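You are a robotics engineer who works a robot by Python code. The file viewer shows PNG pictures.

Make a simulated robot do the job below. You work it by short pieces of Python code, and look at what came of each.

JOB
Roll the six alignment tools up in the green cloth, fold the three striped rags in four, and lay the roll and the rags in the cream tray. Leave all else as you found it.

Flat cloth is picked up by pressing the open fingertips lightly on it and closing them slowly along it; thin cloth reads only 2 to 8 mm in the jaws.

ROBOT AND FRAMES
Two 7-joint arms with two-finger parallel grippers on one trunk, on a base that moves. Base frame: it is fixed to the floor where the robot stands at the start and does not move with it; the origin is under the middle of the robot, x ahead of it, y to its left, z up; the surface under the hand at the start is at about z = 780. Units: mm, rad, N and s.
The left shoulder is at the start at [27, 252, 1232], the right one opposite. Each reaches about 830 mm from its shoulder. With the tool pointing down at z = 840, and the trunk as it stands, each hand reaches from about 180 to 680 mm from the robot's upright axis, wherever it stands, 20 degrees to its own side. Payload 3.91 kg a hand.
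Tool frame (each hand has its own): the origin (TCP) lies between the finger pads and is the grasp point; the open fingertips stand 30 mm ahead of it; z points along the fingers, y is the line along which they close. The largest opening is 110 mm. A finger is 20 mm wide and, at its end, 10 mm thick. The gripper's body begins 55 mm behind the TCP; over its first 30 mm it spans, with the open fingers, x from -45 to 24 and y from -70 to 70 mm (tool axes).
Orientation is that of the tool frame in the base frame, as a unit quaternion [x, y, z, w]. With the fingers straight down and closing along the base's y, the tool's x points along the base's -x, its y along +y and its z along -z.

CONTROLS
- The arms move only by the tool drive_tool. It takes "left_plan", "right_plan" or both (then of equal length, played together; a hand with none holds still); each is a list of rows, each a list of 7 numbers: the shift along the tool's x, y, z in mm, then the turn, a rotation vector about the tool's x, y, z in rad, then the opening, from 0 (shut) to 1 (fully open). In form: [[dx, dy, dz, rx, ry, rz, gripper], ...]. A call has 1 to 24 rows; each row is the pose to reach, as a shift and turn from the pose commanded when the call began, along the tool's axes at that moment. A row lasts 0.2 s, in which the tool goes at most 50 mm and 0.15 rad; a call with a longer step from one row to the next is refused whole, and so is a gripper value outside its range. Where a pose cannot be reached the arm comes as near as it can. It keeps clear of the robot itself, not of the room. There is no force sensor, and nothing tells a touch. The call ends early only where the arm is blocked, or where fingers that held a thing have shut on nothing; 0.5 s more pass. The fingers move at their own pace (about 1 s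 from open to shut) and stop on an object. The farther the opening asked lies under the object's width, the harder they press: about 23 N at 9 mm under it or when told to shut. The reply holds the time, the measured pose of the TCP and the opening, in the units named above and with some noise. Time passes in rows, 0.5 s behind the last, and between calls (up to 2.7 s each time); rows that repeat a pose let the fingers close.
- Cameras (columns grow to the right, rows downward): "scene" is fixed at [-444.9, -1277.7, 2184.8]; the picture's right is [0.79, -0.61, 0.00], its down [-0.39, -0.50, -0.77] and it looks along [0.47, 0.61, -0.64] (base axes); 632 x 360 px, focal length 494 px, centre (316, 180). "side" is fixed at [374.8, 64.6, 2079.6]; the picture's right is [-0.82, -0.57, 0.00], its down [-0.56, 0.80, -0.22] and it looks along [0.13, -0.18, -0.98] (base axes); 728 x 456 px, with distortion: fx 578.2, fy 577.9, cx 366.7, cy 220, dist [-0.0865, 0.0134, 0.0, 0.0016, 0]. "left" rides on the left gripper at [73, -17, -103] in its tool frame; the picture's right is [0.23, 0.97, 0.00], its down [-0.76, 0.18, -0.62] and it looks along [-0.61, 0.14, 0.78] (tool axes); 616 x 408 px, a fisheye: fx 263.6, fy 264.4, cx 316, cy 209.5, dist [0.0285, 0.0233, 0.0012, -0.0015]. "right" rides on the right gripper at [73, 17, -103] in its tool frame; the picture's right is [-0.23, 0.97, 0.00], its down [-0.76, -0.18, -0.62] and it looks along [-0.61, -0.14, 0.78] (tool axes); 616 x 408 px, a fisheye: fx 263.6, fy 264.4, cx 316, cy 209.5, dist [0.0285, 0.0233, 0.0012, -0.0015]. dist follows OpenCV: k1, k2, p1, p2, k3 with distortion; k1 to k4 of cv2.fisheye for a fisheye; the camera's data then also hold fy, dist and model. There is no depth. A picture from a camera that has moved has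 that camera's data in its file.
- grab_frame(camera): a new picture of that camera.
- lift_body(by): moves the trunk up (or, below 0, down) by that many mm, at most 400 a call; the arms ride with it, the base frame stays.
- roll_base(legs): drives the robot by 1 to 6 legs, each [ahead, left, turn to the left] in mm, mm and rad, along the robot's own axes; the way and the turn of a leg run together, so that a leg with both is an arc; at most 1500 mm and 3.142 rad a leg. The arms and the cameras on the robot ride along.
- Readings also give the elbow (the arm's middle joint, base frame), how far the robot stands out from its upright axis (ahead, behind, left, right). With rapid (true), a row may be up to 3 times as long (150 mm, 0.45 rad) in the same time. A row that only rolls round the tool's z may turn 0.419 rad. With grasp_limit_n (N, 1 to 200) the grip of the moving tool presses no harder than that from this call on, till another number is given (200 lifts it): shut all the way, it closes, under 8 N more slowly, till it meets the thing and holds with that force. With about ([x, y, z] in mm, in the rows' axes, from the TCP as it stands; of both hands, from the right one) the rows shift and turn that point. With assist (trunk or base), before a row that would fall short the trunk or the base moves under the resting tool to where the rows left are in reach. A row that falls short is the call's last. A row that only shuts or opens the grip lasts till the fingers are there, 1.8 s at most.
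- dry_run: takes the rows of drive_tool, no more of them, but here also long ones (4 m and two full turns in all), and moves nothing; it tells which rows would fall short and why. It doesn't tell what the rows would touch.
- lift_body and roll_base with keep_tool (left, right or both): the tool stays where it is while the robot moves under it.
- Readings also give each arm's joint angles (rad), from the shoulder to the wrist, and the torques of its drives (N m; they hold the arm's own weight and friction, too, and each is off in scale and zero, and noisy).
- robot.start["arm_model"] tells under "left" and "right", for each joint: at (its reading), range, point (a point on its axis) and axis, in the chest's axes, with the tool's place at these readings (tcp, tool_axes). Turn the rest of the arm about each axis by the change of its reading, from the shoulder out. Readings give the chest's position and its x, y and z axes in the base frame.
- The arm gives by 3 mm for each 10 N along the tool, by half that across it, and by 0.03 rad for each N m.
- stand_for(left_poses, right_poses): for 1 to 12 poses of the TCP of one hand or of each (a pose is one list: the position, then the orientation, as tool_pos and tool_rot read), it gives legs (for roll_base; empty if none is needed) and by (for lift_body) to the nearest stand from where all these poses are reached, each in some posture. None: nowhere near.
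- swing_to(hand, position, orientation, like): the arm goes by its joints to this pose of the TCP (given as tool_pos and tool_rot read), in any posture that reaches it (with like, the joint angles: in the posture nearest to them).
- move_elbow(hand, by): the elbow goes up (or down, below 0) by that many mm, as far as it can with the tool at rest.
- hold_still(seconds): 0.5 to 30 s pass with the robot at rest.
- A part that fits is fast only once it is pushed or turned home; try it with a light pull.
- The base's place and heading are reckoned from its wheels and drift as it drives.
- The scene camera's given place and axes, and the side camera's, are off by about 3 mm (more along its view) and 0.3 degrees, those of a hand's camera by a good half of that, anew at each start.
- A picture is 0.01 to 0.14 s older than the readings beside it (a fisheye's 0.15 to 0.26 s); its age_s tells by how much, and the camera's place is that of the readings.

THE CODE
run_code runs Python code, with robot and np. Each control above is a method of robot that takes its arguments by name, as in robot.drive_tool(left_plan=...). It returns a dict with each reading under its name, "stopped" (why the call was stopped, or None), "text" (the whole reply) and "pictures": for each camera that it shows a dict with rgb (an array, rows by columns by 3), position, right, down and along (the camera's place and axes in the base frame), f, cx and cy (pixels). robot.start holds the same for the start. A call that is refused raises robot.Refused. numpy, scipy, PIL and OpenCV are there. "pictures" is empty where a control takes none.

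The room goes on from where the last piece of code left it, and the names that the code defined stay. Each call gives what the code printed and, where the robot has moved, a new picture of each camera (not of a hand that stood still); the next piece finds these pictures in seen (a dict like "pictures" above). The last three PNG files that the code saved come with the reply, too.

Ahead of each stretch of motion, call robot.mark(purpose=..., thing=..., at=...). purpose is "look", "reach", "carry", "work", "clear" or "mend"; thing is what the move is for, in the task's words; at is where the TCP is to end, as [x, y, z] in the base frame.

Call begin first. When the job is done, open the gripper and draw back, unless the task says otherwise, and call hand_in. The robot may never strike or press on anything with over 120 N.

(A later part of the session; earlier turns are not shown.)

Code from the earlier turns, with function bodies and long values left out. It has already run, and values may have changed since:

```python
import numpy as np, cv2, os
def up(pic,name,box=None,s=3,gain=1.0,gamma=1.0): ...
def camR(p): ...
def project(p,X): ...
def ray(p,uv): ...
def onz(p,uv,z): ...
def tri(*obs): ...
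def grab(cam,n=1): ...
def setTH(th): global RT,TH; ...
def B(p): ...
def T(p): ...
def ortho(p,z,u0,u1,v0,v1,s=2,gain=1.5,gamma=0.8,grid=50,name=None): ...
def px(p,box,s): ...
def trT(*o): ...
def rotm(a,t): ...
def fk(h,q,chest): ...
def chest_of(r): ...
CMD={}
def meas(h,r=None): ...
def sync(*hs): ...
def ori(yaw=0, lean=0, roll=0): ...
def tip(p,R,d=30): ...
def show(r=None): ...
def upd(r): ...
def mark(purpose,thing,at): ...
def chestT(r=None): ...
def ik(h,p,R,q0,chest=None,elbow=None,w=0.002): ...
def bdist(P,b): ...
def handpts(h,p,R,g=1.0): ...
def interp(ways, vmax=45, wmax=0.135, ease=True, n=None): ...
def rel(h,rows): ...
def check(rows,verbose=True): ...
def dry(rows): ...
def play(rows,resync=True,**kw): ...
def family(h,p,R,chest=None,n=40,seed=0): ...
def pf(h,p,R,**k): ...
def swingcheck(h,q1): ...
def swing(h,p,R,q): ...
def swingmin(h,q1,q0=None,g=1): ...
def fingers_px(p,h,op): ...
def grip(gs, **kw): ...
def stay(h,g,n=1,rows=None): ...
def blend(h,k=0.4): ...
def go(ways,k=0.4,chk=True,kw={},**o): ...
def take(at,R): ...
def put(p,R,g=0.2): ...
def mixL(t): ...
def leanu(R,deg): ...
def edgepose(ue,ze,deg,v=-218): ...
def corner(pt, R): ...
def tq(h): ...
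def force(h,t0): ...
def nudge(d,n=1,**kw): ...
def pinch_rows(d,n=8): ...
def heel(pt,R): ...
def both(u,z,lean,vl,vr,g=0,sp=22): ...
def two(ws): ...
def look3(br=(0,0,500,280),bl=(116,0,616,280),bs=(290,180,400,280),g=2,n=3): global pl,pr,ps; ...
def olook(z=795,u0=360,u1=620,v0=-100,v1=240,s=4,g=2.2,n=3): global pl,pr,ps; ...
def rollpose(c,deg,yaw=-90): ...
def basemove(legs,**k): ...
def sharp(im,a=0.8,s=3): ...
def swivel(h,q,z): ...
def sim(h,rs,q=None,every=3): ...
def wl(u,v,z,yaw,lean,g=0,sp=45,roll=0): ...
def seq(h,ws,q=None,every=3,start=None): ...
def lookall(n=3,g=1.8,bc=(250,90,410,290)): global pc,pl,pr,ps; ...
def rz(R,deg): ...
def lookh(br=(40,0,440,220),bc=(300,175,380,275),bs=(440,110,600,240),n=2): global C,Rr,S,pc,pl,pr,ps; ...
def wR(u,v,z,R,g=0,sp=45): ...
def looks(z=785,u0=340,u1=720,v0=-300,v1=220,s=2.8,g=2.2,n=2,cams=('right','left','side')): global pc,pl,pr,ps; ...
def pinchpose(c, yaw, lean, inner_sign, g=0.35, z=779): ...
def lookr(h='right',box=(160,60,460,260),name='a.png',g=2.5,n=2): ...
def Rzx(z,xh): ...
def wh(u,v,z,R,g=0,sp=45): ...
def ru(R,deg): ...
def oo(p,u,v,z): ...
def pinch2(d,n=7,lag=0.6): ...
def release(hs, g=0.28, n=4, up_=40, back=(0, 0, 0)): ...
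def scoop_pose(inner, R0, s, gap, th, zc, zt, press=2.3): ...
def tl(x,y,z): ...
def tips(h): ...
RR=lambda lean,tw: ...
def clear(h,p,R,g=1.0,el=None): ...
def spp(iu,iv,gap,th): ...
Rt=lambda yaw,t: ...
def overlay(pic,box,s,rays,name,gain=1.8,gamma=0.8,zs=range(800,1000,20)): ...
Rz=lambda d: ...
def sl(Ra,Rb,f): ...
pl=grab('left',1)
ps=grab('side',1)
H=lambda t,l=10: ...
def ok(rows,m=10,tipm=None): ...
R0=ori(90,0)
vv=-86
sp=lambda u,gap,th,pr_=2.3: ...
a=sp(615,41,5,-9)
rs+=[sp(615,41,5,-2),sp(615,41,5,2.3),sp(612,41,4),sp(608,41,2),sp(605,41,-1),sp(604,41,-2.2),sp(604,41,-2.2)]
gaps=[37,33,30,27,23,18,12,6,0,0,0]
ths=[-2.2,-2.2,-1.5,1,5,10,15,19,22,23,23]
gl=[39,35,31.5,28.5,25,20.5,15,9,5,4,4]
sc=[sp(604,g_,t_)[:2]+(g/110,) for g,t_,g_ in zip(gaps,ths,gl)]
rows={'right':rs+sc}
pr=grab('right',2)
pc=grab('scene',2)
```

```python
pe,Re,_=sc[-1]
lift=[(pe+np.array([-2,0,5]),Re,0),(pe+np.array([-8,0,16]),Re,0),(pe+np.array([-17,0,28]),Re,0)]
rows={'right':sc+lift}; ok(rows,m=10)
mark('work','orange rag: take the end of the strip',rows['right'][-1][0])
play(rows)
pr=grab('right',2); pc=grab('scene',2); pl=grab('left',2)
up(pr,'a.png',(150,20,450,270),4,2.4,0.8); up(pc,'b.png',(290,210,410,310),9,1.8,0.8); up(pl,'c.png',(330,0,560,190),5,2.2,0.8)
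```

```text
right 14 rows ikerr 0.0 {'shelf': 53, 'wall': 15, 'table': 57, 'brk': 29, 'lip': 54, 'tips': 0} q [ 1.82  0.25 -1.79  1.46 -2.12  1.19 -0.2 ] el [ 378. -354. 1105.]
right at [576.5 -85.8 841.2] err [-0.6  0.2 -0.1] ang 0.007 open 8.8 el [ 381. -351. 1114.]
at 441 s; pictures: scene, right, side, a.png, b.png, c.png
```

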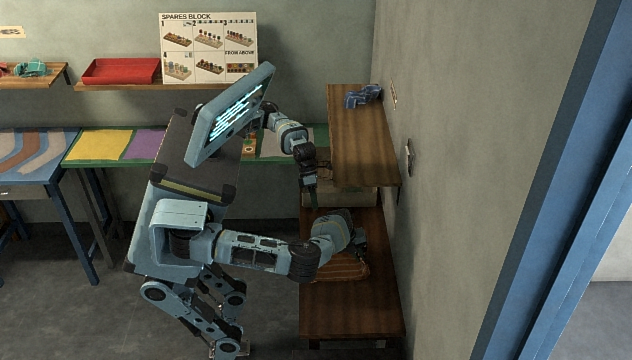

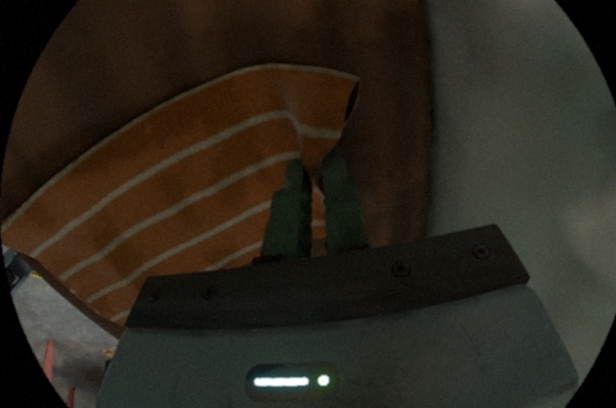

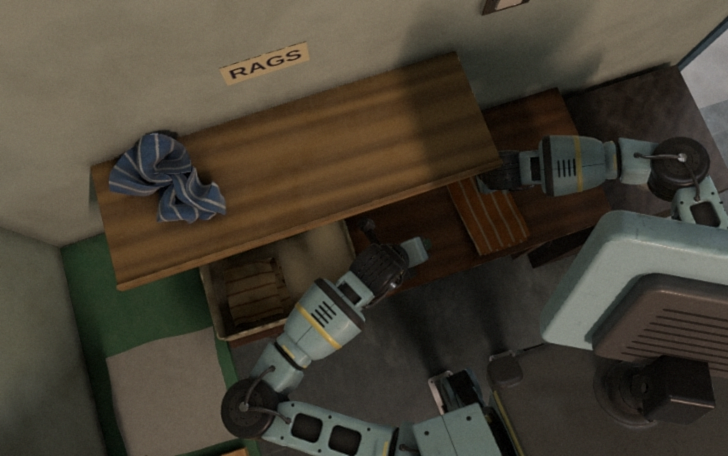

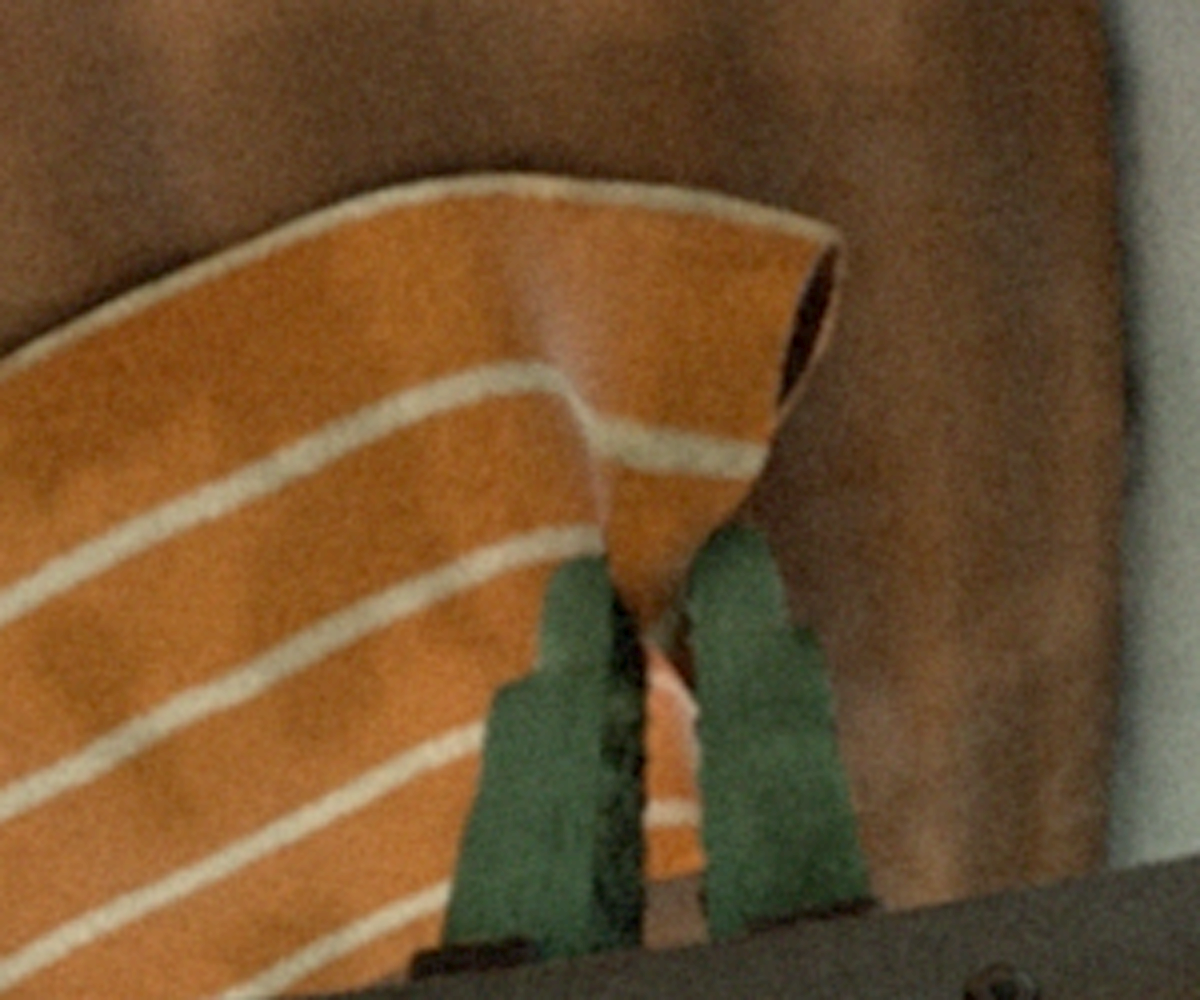

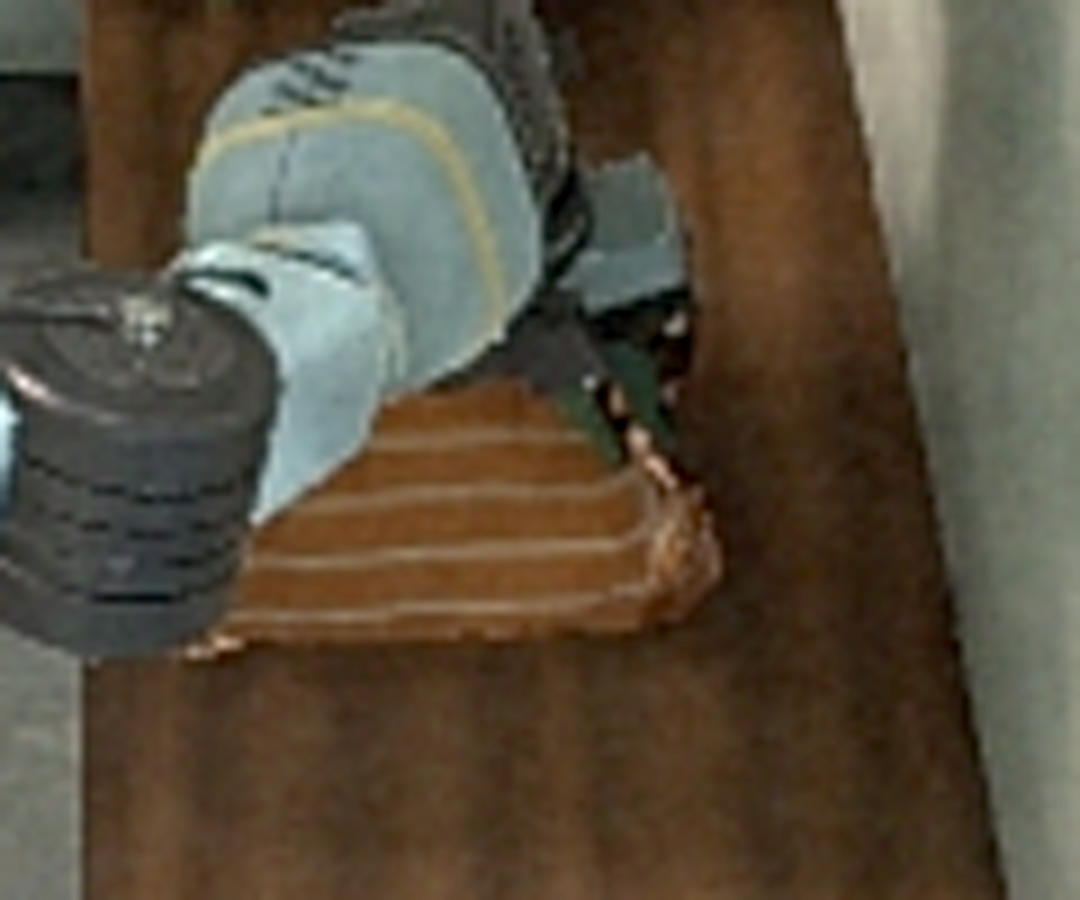

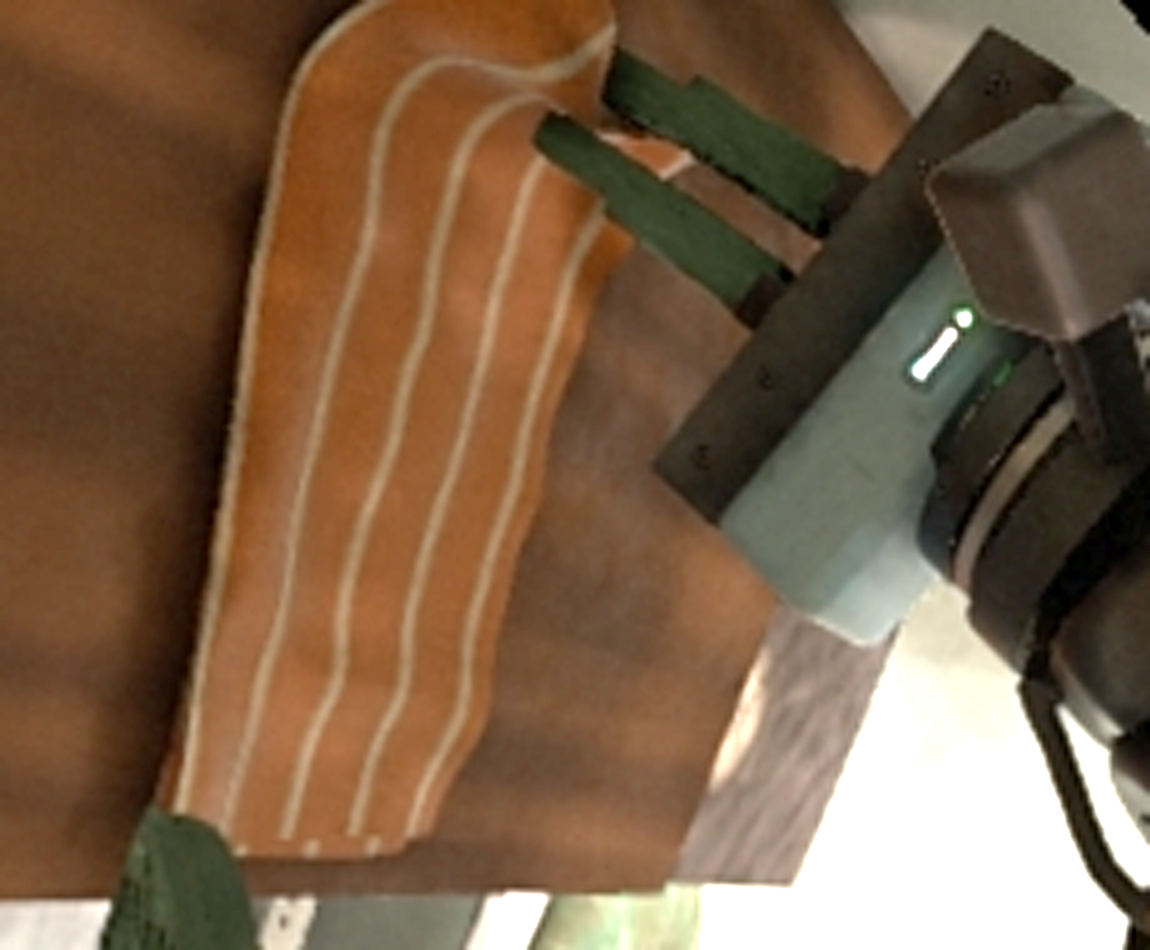

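```python
RF=lambda l: leanu(ori(90,0),l)
ways={'right':[wR(552,-87,850,RF(25),0,26),wR(503,-88,867,RF(28),0,28),wR(452,-89,853,RF(30),0,26),wR(422,-90,830,RF(30),0,20)]}
rows=interp(ways); ok(rows)
w2={'right':ways['right']+[wR(396,-91,803,RF(30),0,16)]}; ok(interp(w2))
mark('work','orange rag: second fold',rows['right'][-1][0])
play(rows)
pr=grab('right',2); pc=grab('scene',2); pl=grab('left',2); ps=grab('side',2)
up(pr,'a.png',(130,0,520,280),3.2,2.4,0.8); up(pc,'b.png',(280,210,400,310),9,1.8,0.8); up(pl,'c.png',(330,0,560,200),5,2.2,0.8)
```

```text
right 9 rows ikerr 0.0 {'shelf': 31, 'lip': 31, 'tips': 40} q [ 1.84  0.33 -1.93  2.14 -2.41  1.49  0.39] el [ 374. -379. 1111.]
right 12 rows ikerr 0.0 {'shelf': 30, 'lip': 30, 'tips': 18} q [ 1.78  0.3  -1.99  2.16 -2.5   1.52  0.47] el [ 371. -372. 1089.]
right at [406.8 -91.1 855.9] err [-0.2 -1.1 -0.1] ang 0.006 open 8.9 el [ 375. -379. 1114.]
at 444 s; pictures: scene, right, side, a.png, b.png, c.png
```

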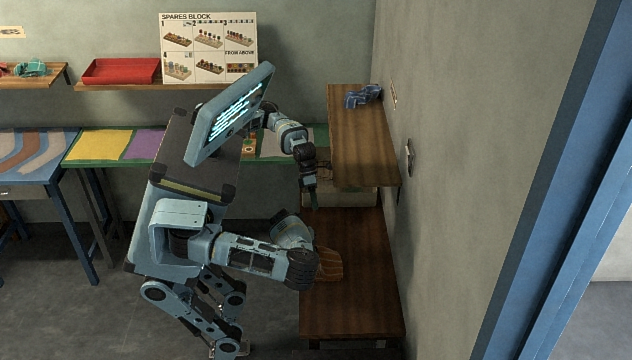

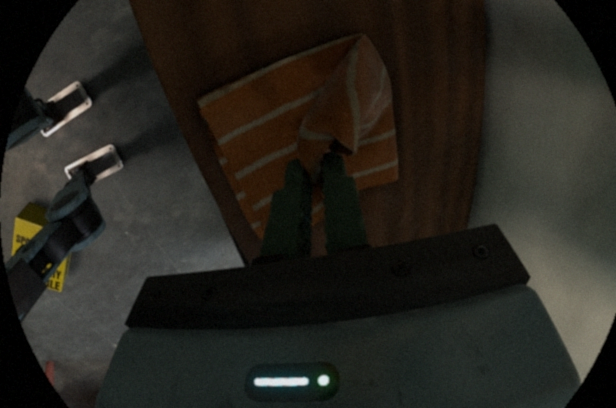

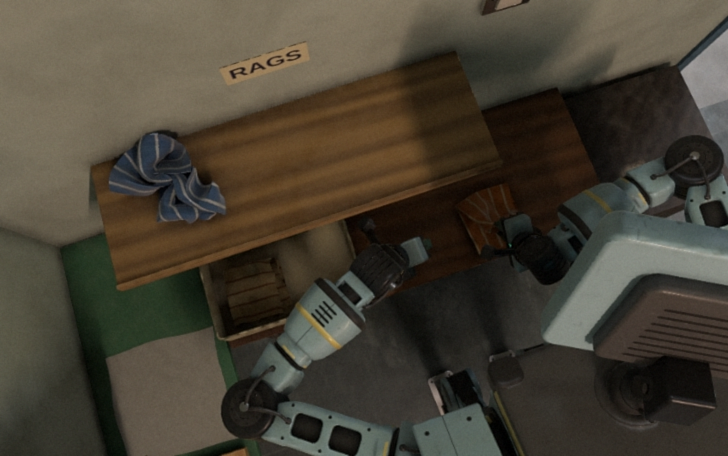

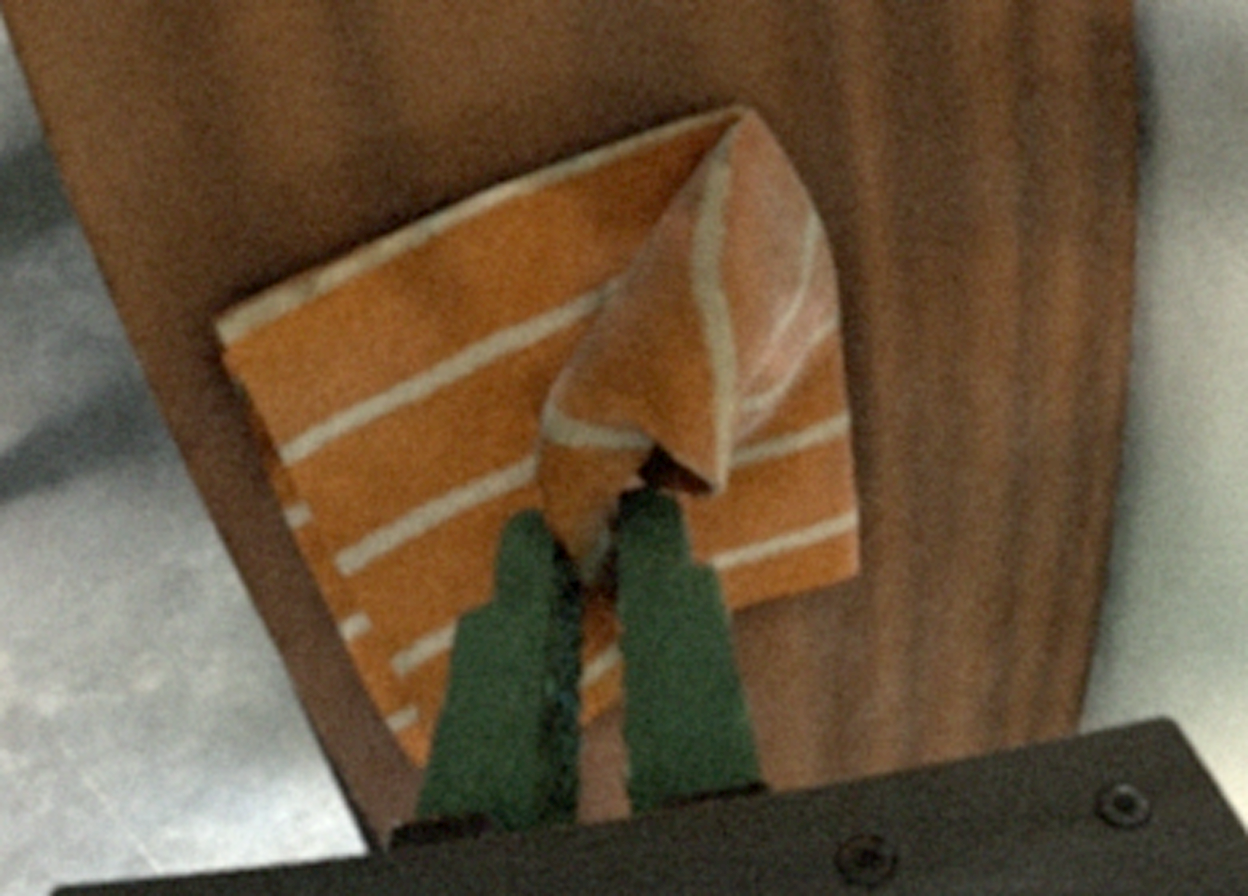

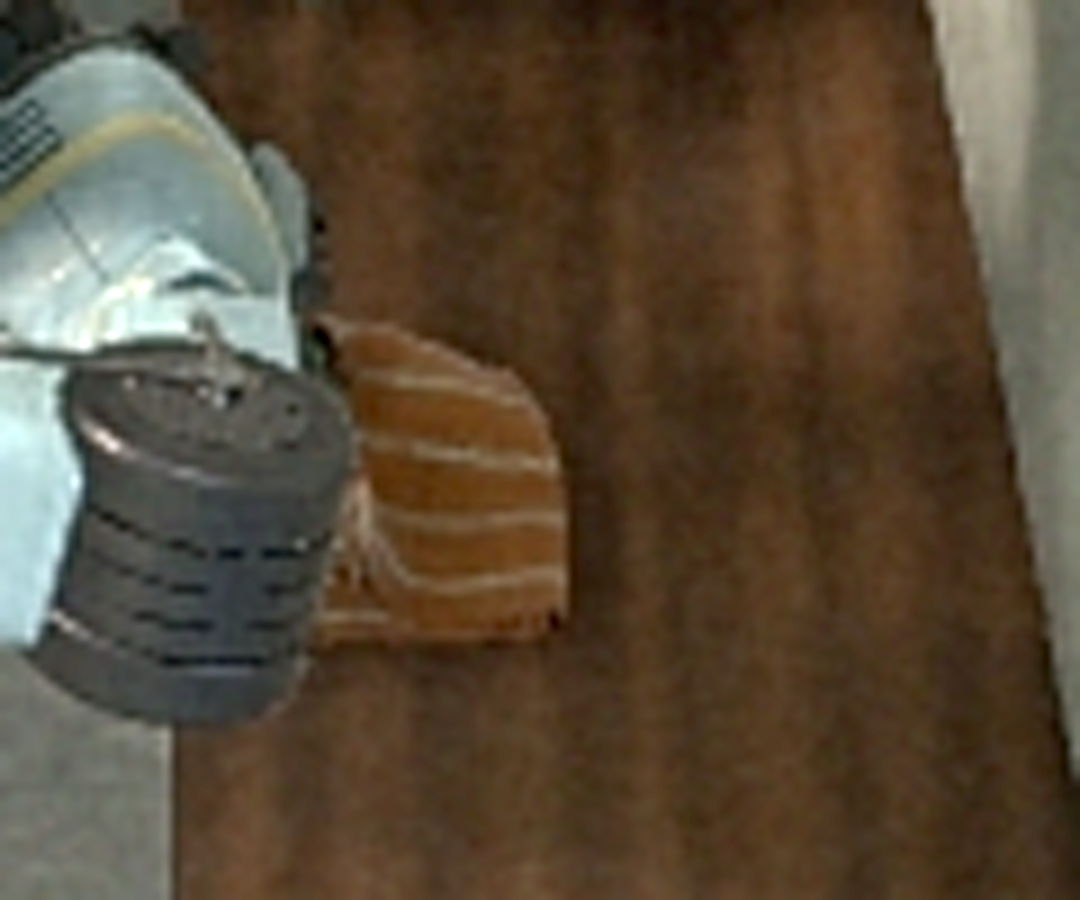

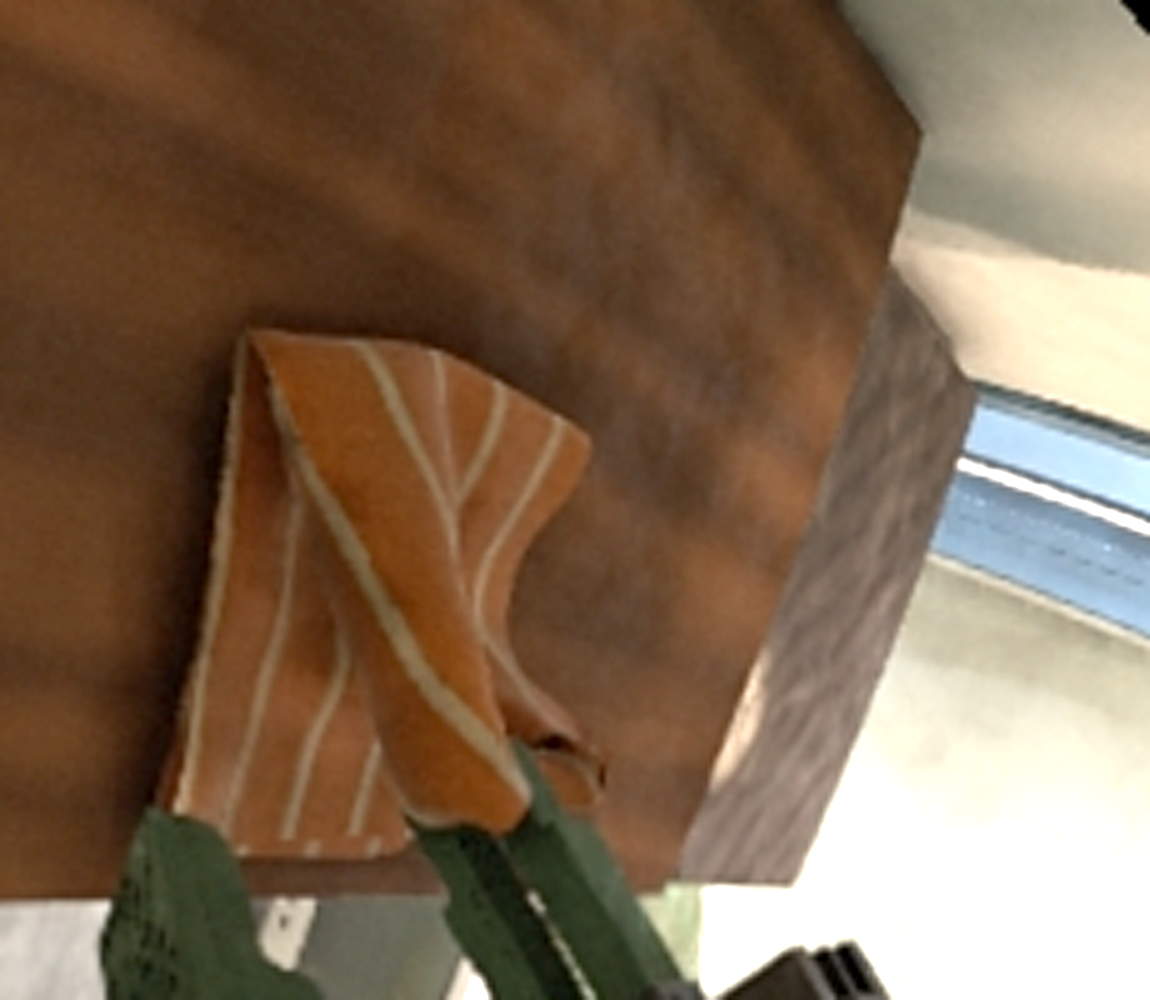

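```python
ortho(pr,786,340,560,-200,20,s=4.5,gain=2.4,name='a.png'); ortho(ps,786,340,560,-200,20,s=4.5,gain=2.2,name='b.png'); ortho(pc,786,340,560,-200,20,s=4.5,gain=2.0,name='c.png')
Rr=px(pr,(130,0,520,280),3.2); L=px(pl,(330,0,560,200),5)
print('crease1 corner',trT(Rr(718,490),L(530,795)))
```

```text
crease1 corner (array([426.1, -72.5, 861.7]), [[-3.0, -1.2], [1.2, -0.3]])
at 444 s; pictures: a.png, b.png, c.png
```

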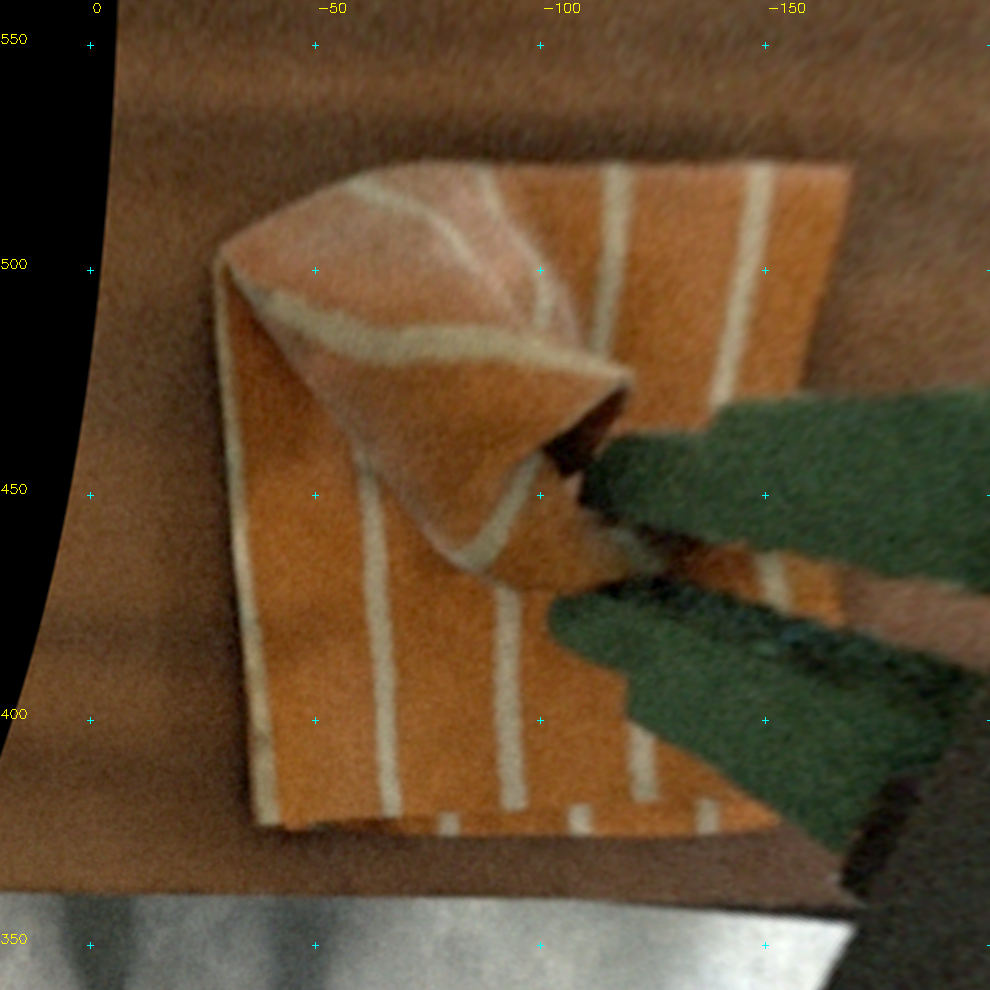

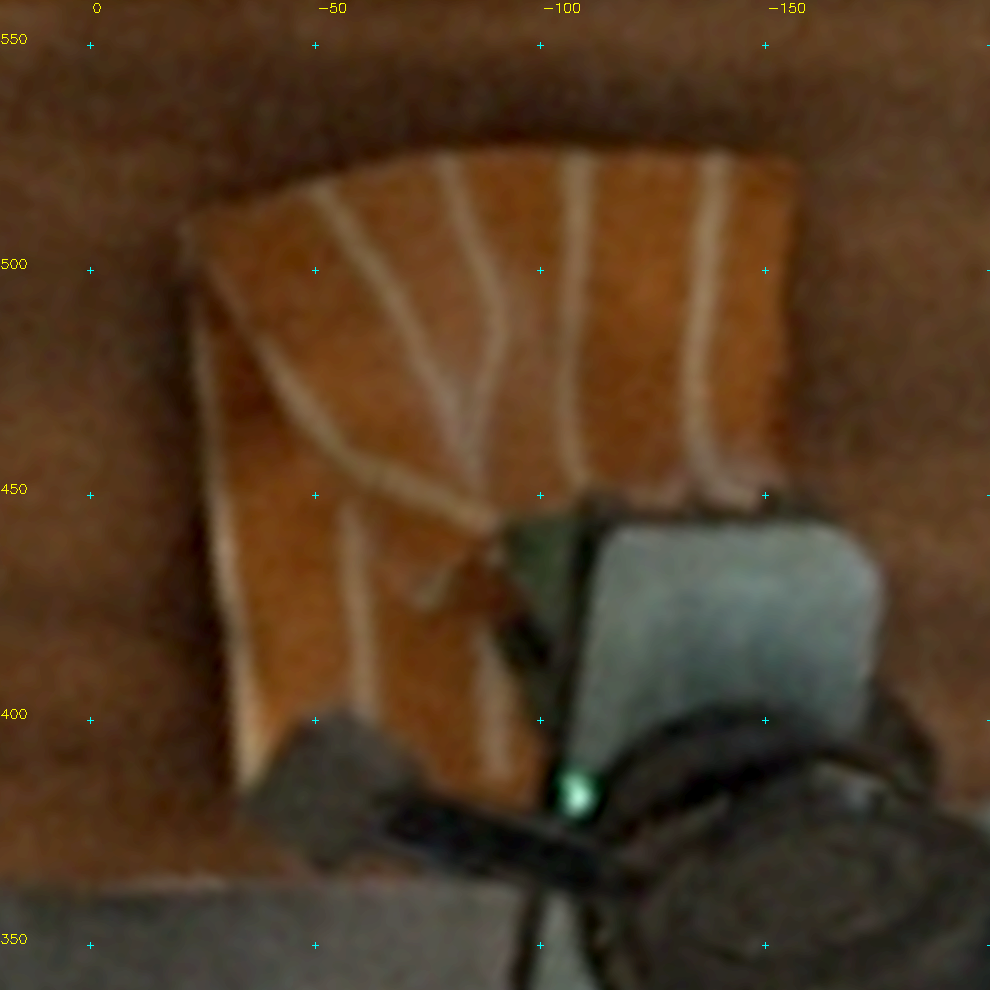

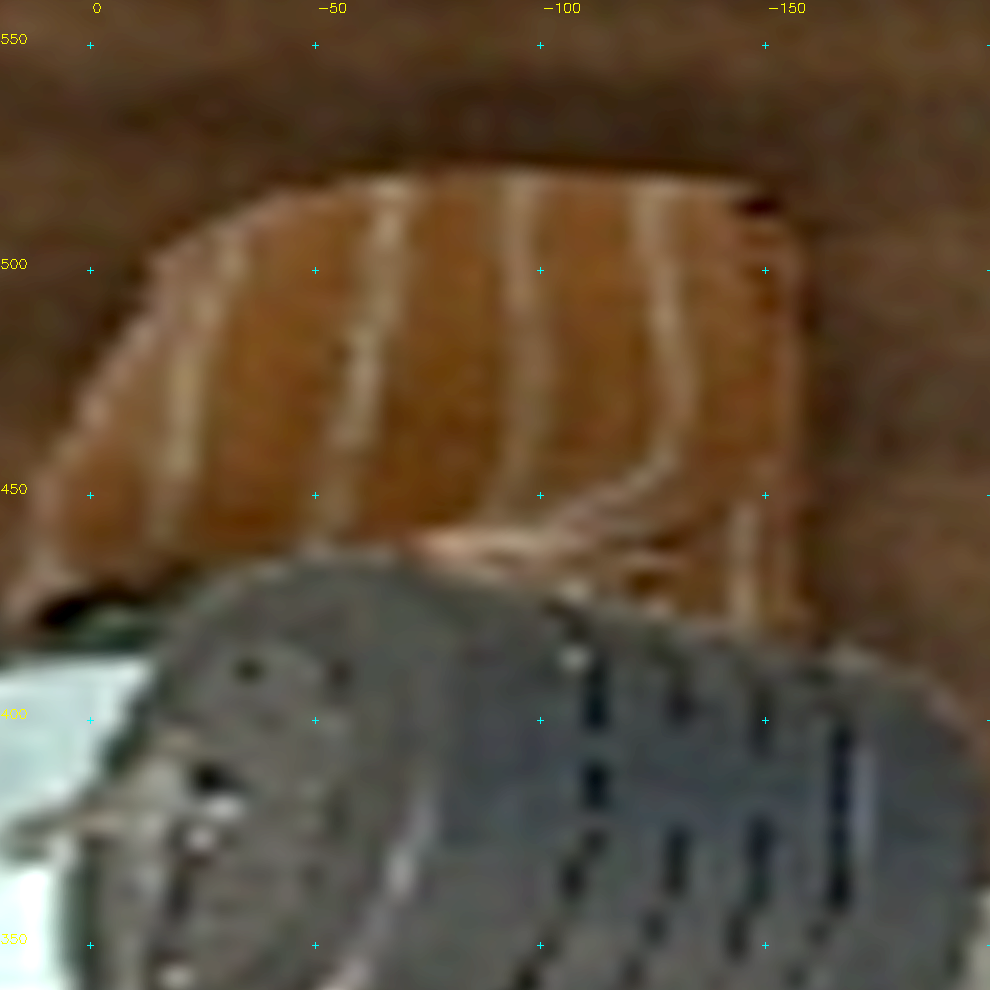

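```python
ways={'right':[wR(403,-91,815,RF(32),0,16),wR(388,-92,802,RF(34),0,12)]}
rows=interp(ways); ok(rows,tipm=6)
mark('work','orange rag: second fold',rows['right'][-1][0])
play(rows)
pr=grab('right',2); pc=grab('scene',2); pl=grab('left',2); ps=grab('side',2)
up(pr,'a.png',(130,0,520,280),3.2,2.4,0.8); ortho(ps,786,340,560,-200,20,s=4.5,gain=2.2,name='b.png'); up(pl,'c.png',(330,20,530,220),5,2.2,0.8)
```

```text
right 5 rows ikerr 0.0 {'tips': 16} q [ 1.77  0.28 -2.04  2.19 -2.59  1.58  0.54] el [ 371. -364. 1085.]
right at [371.3 -91.2 826.7] err [ 0.   0.8 -0.2] ang 0.005 open 9.0 el [ 371. -364. 1083.]
at 445 s; pictures: scene, right, side, a.png, b.png, c.png
```

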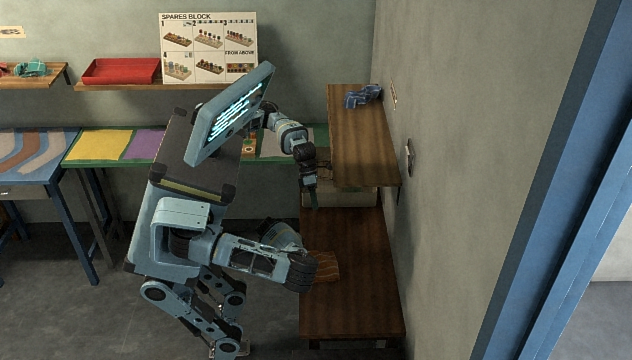

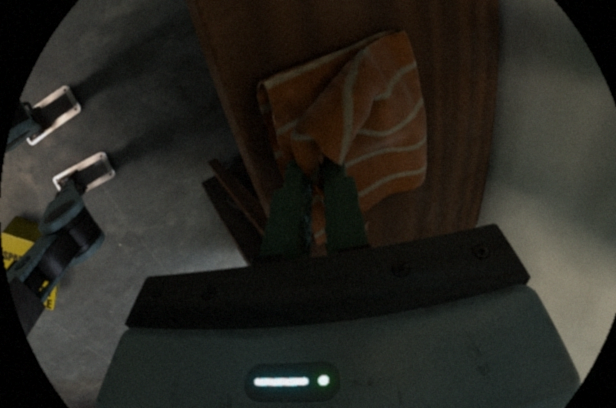

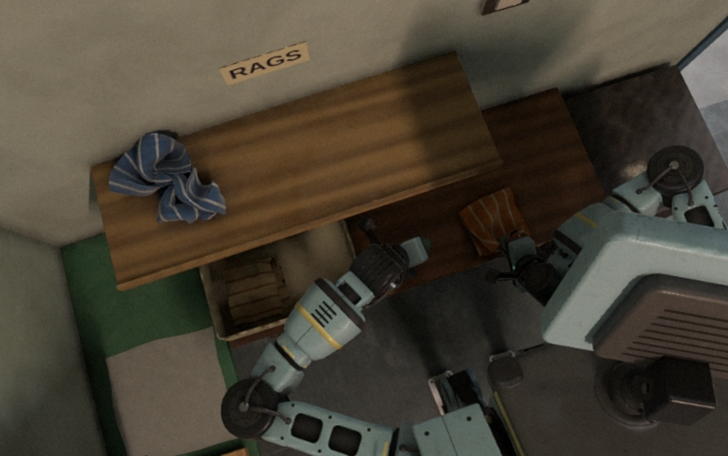

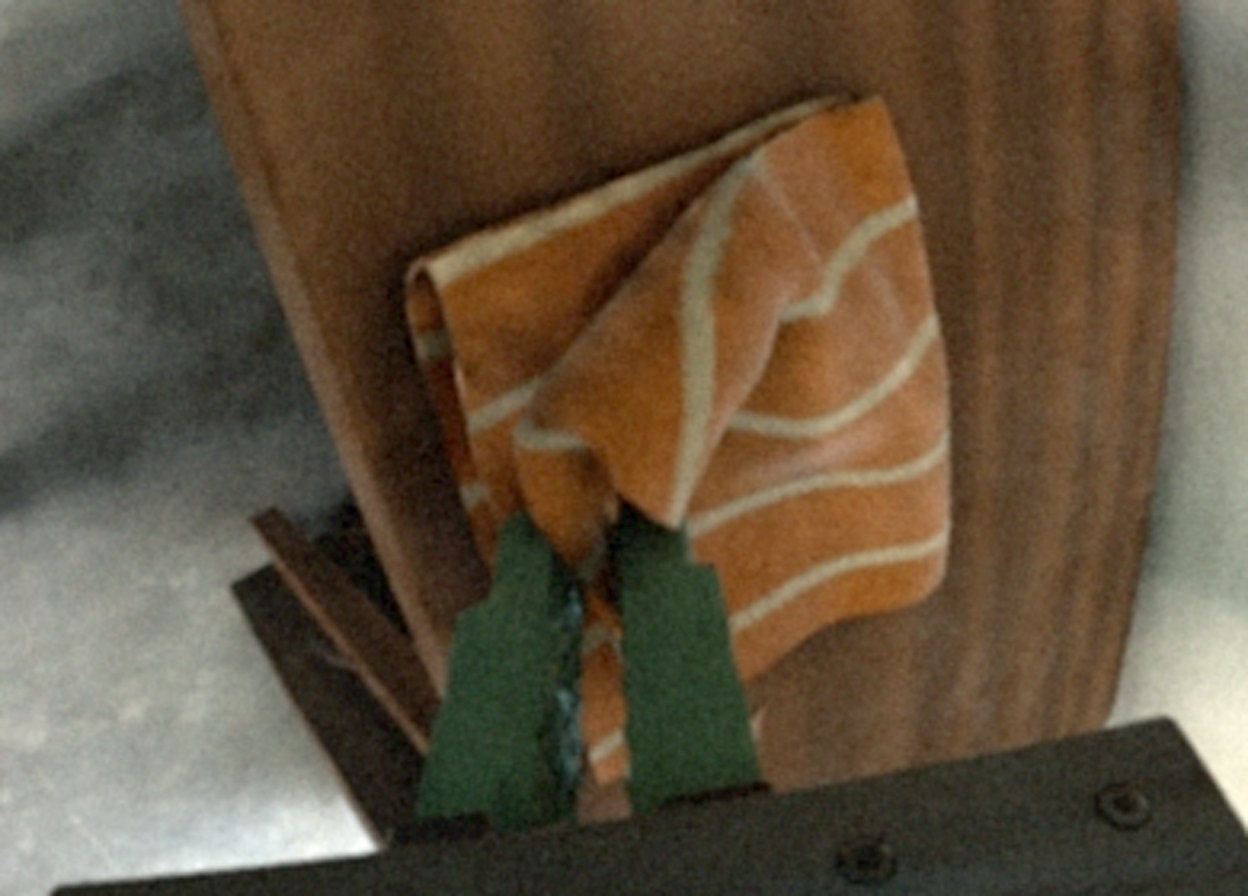

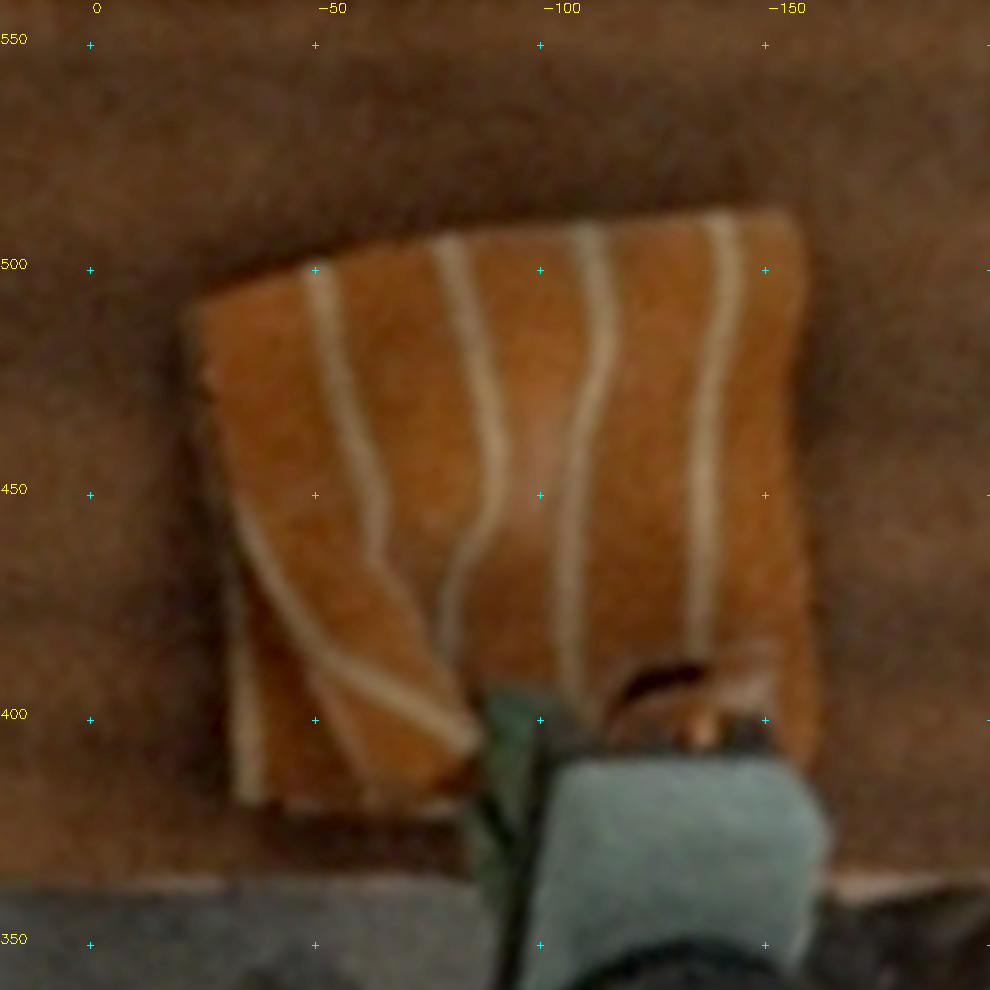

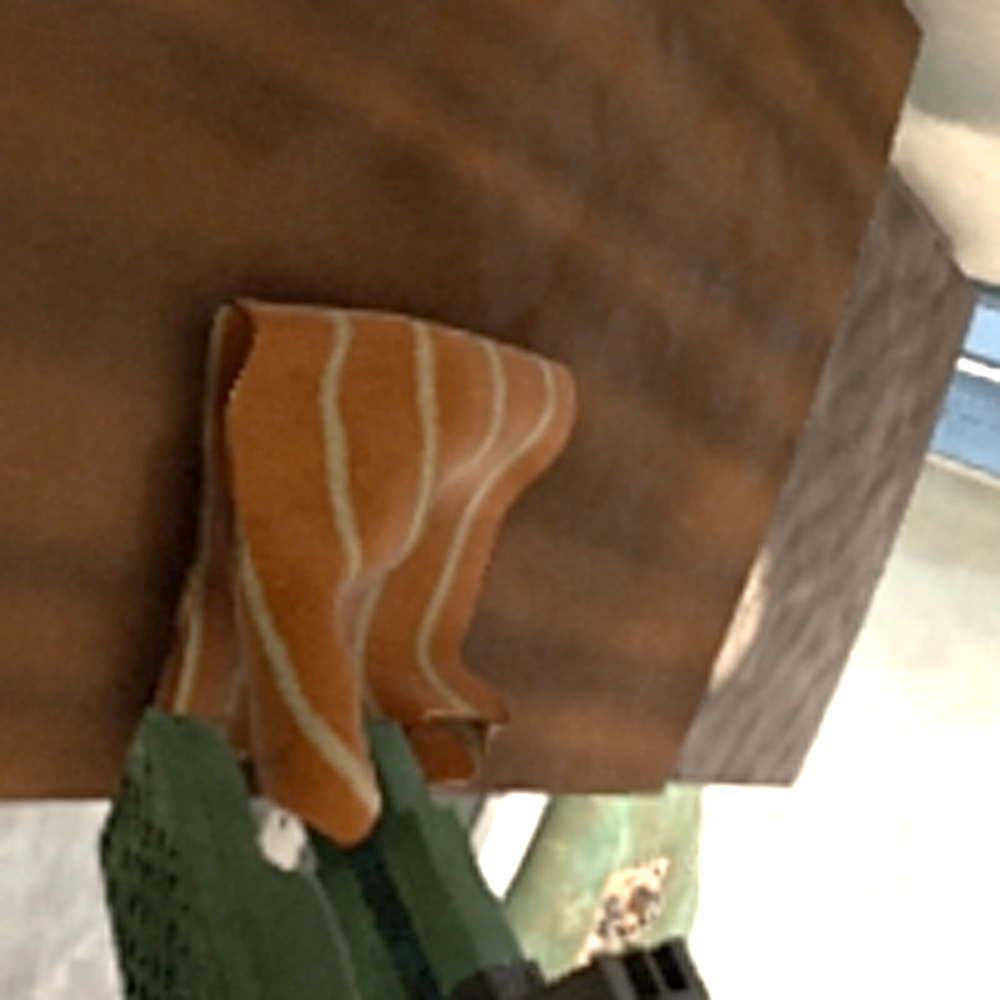

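```python
p,R=CMD['right']; y=R[:,1]
rs=[(p+y*d_,R,g_) for d_,g_ in ((1.5,0.12),(4,0.17),(6,0.2),(6,0.2))]
rows={'right':rs}; ok(rows,tipm=6)
mark('clear','orange rag: let go of the second fold',rs[-1][0])
play(rows)
pr=grab('right',2); pc=grab('scene',2); pl=grab('left',2); ps=grab('side',2)
up(pr,'a.png',(130,0,520,280),3.2,2.4,0.8); ortho(ps,786,340,560,-200,20,s=4.5,gain=2.2,name='b.png'); up(pl,'c.png',(330,20,530,220),5,2.2,0.8)
```

```text
right 4 rows ikerr 0.0 {'tips': 13} q [ 1.77  0.28 -2.03  2.18 -2.58  1.57  0.52] el [ 372. -365. 1087.]
right at [377.  -92.4 830.4] err [ 0.8 -1.2  0.3] ang 0.000 open 22.0 el [ 372. -367. 1087.]
at 446 s; pictures: scene, right, side, a.png, b.png, c.png
```

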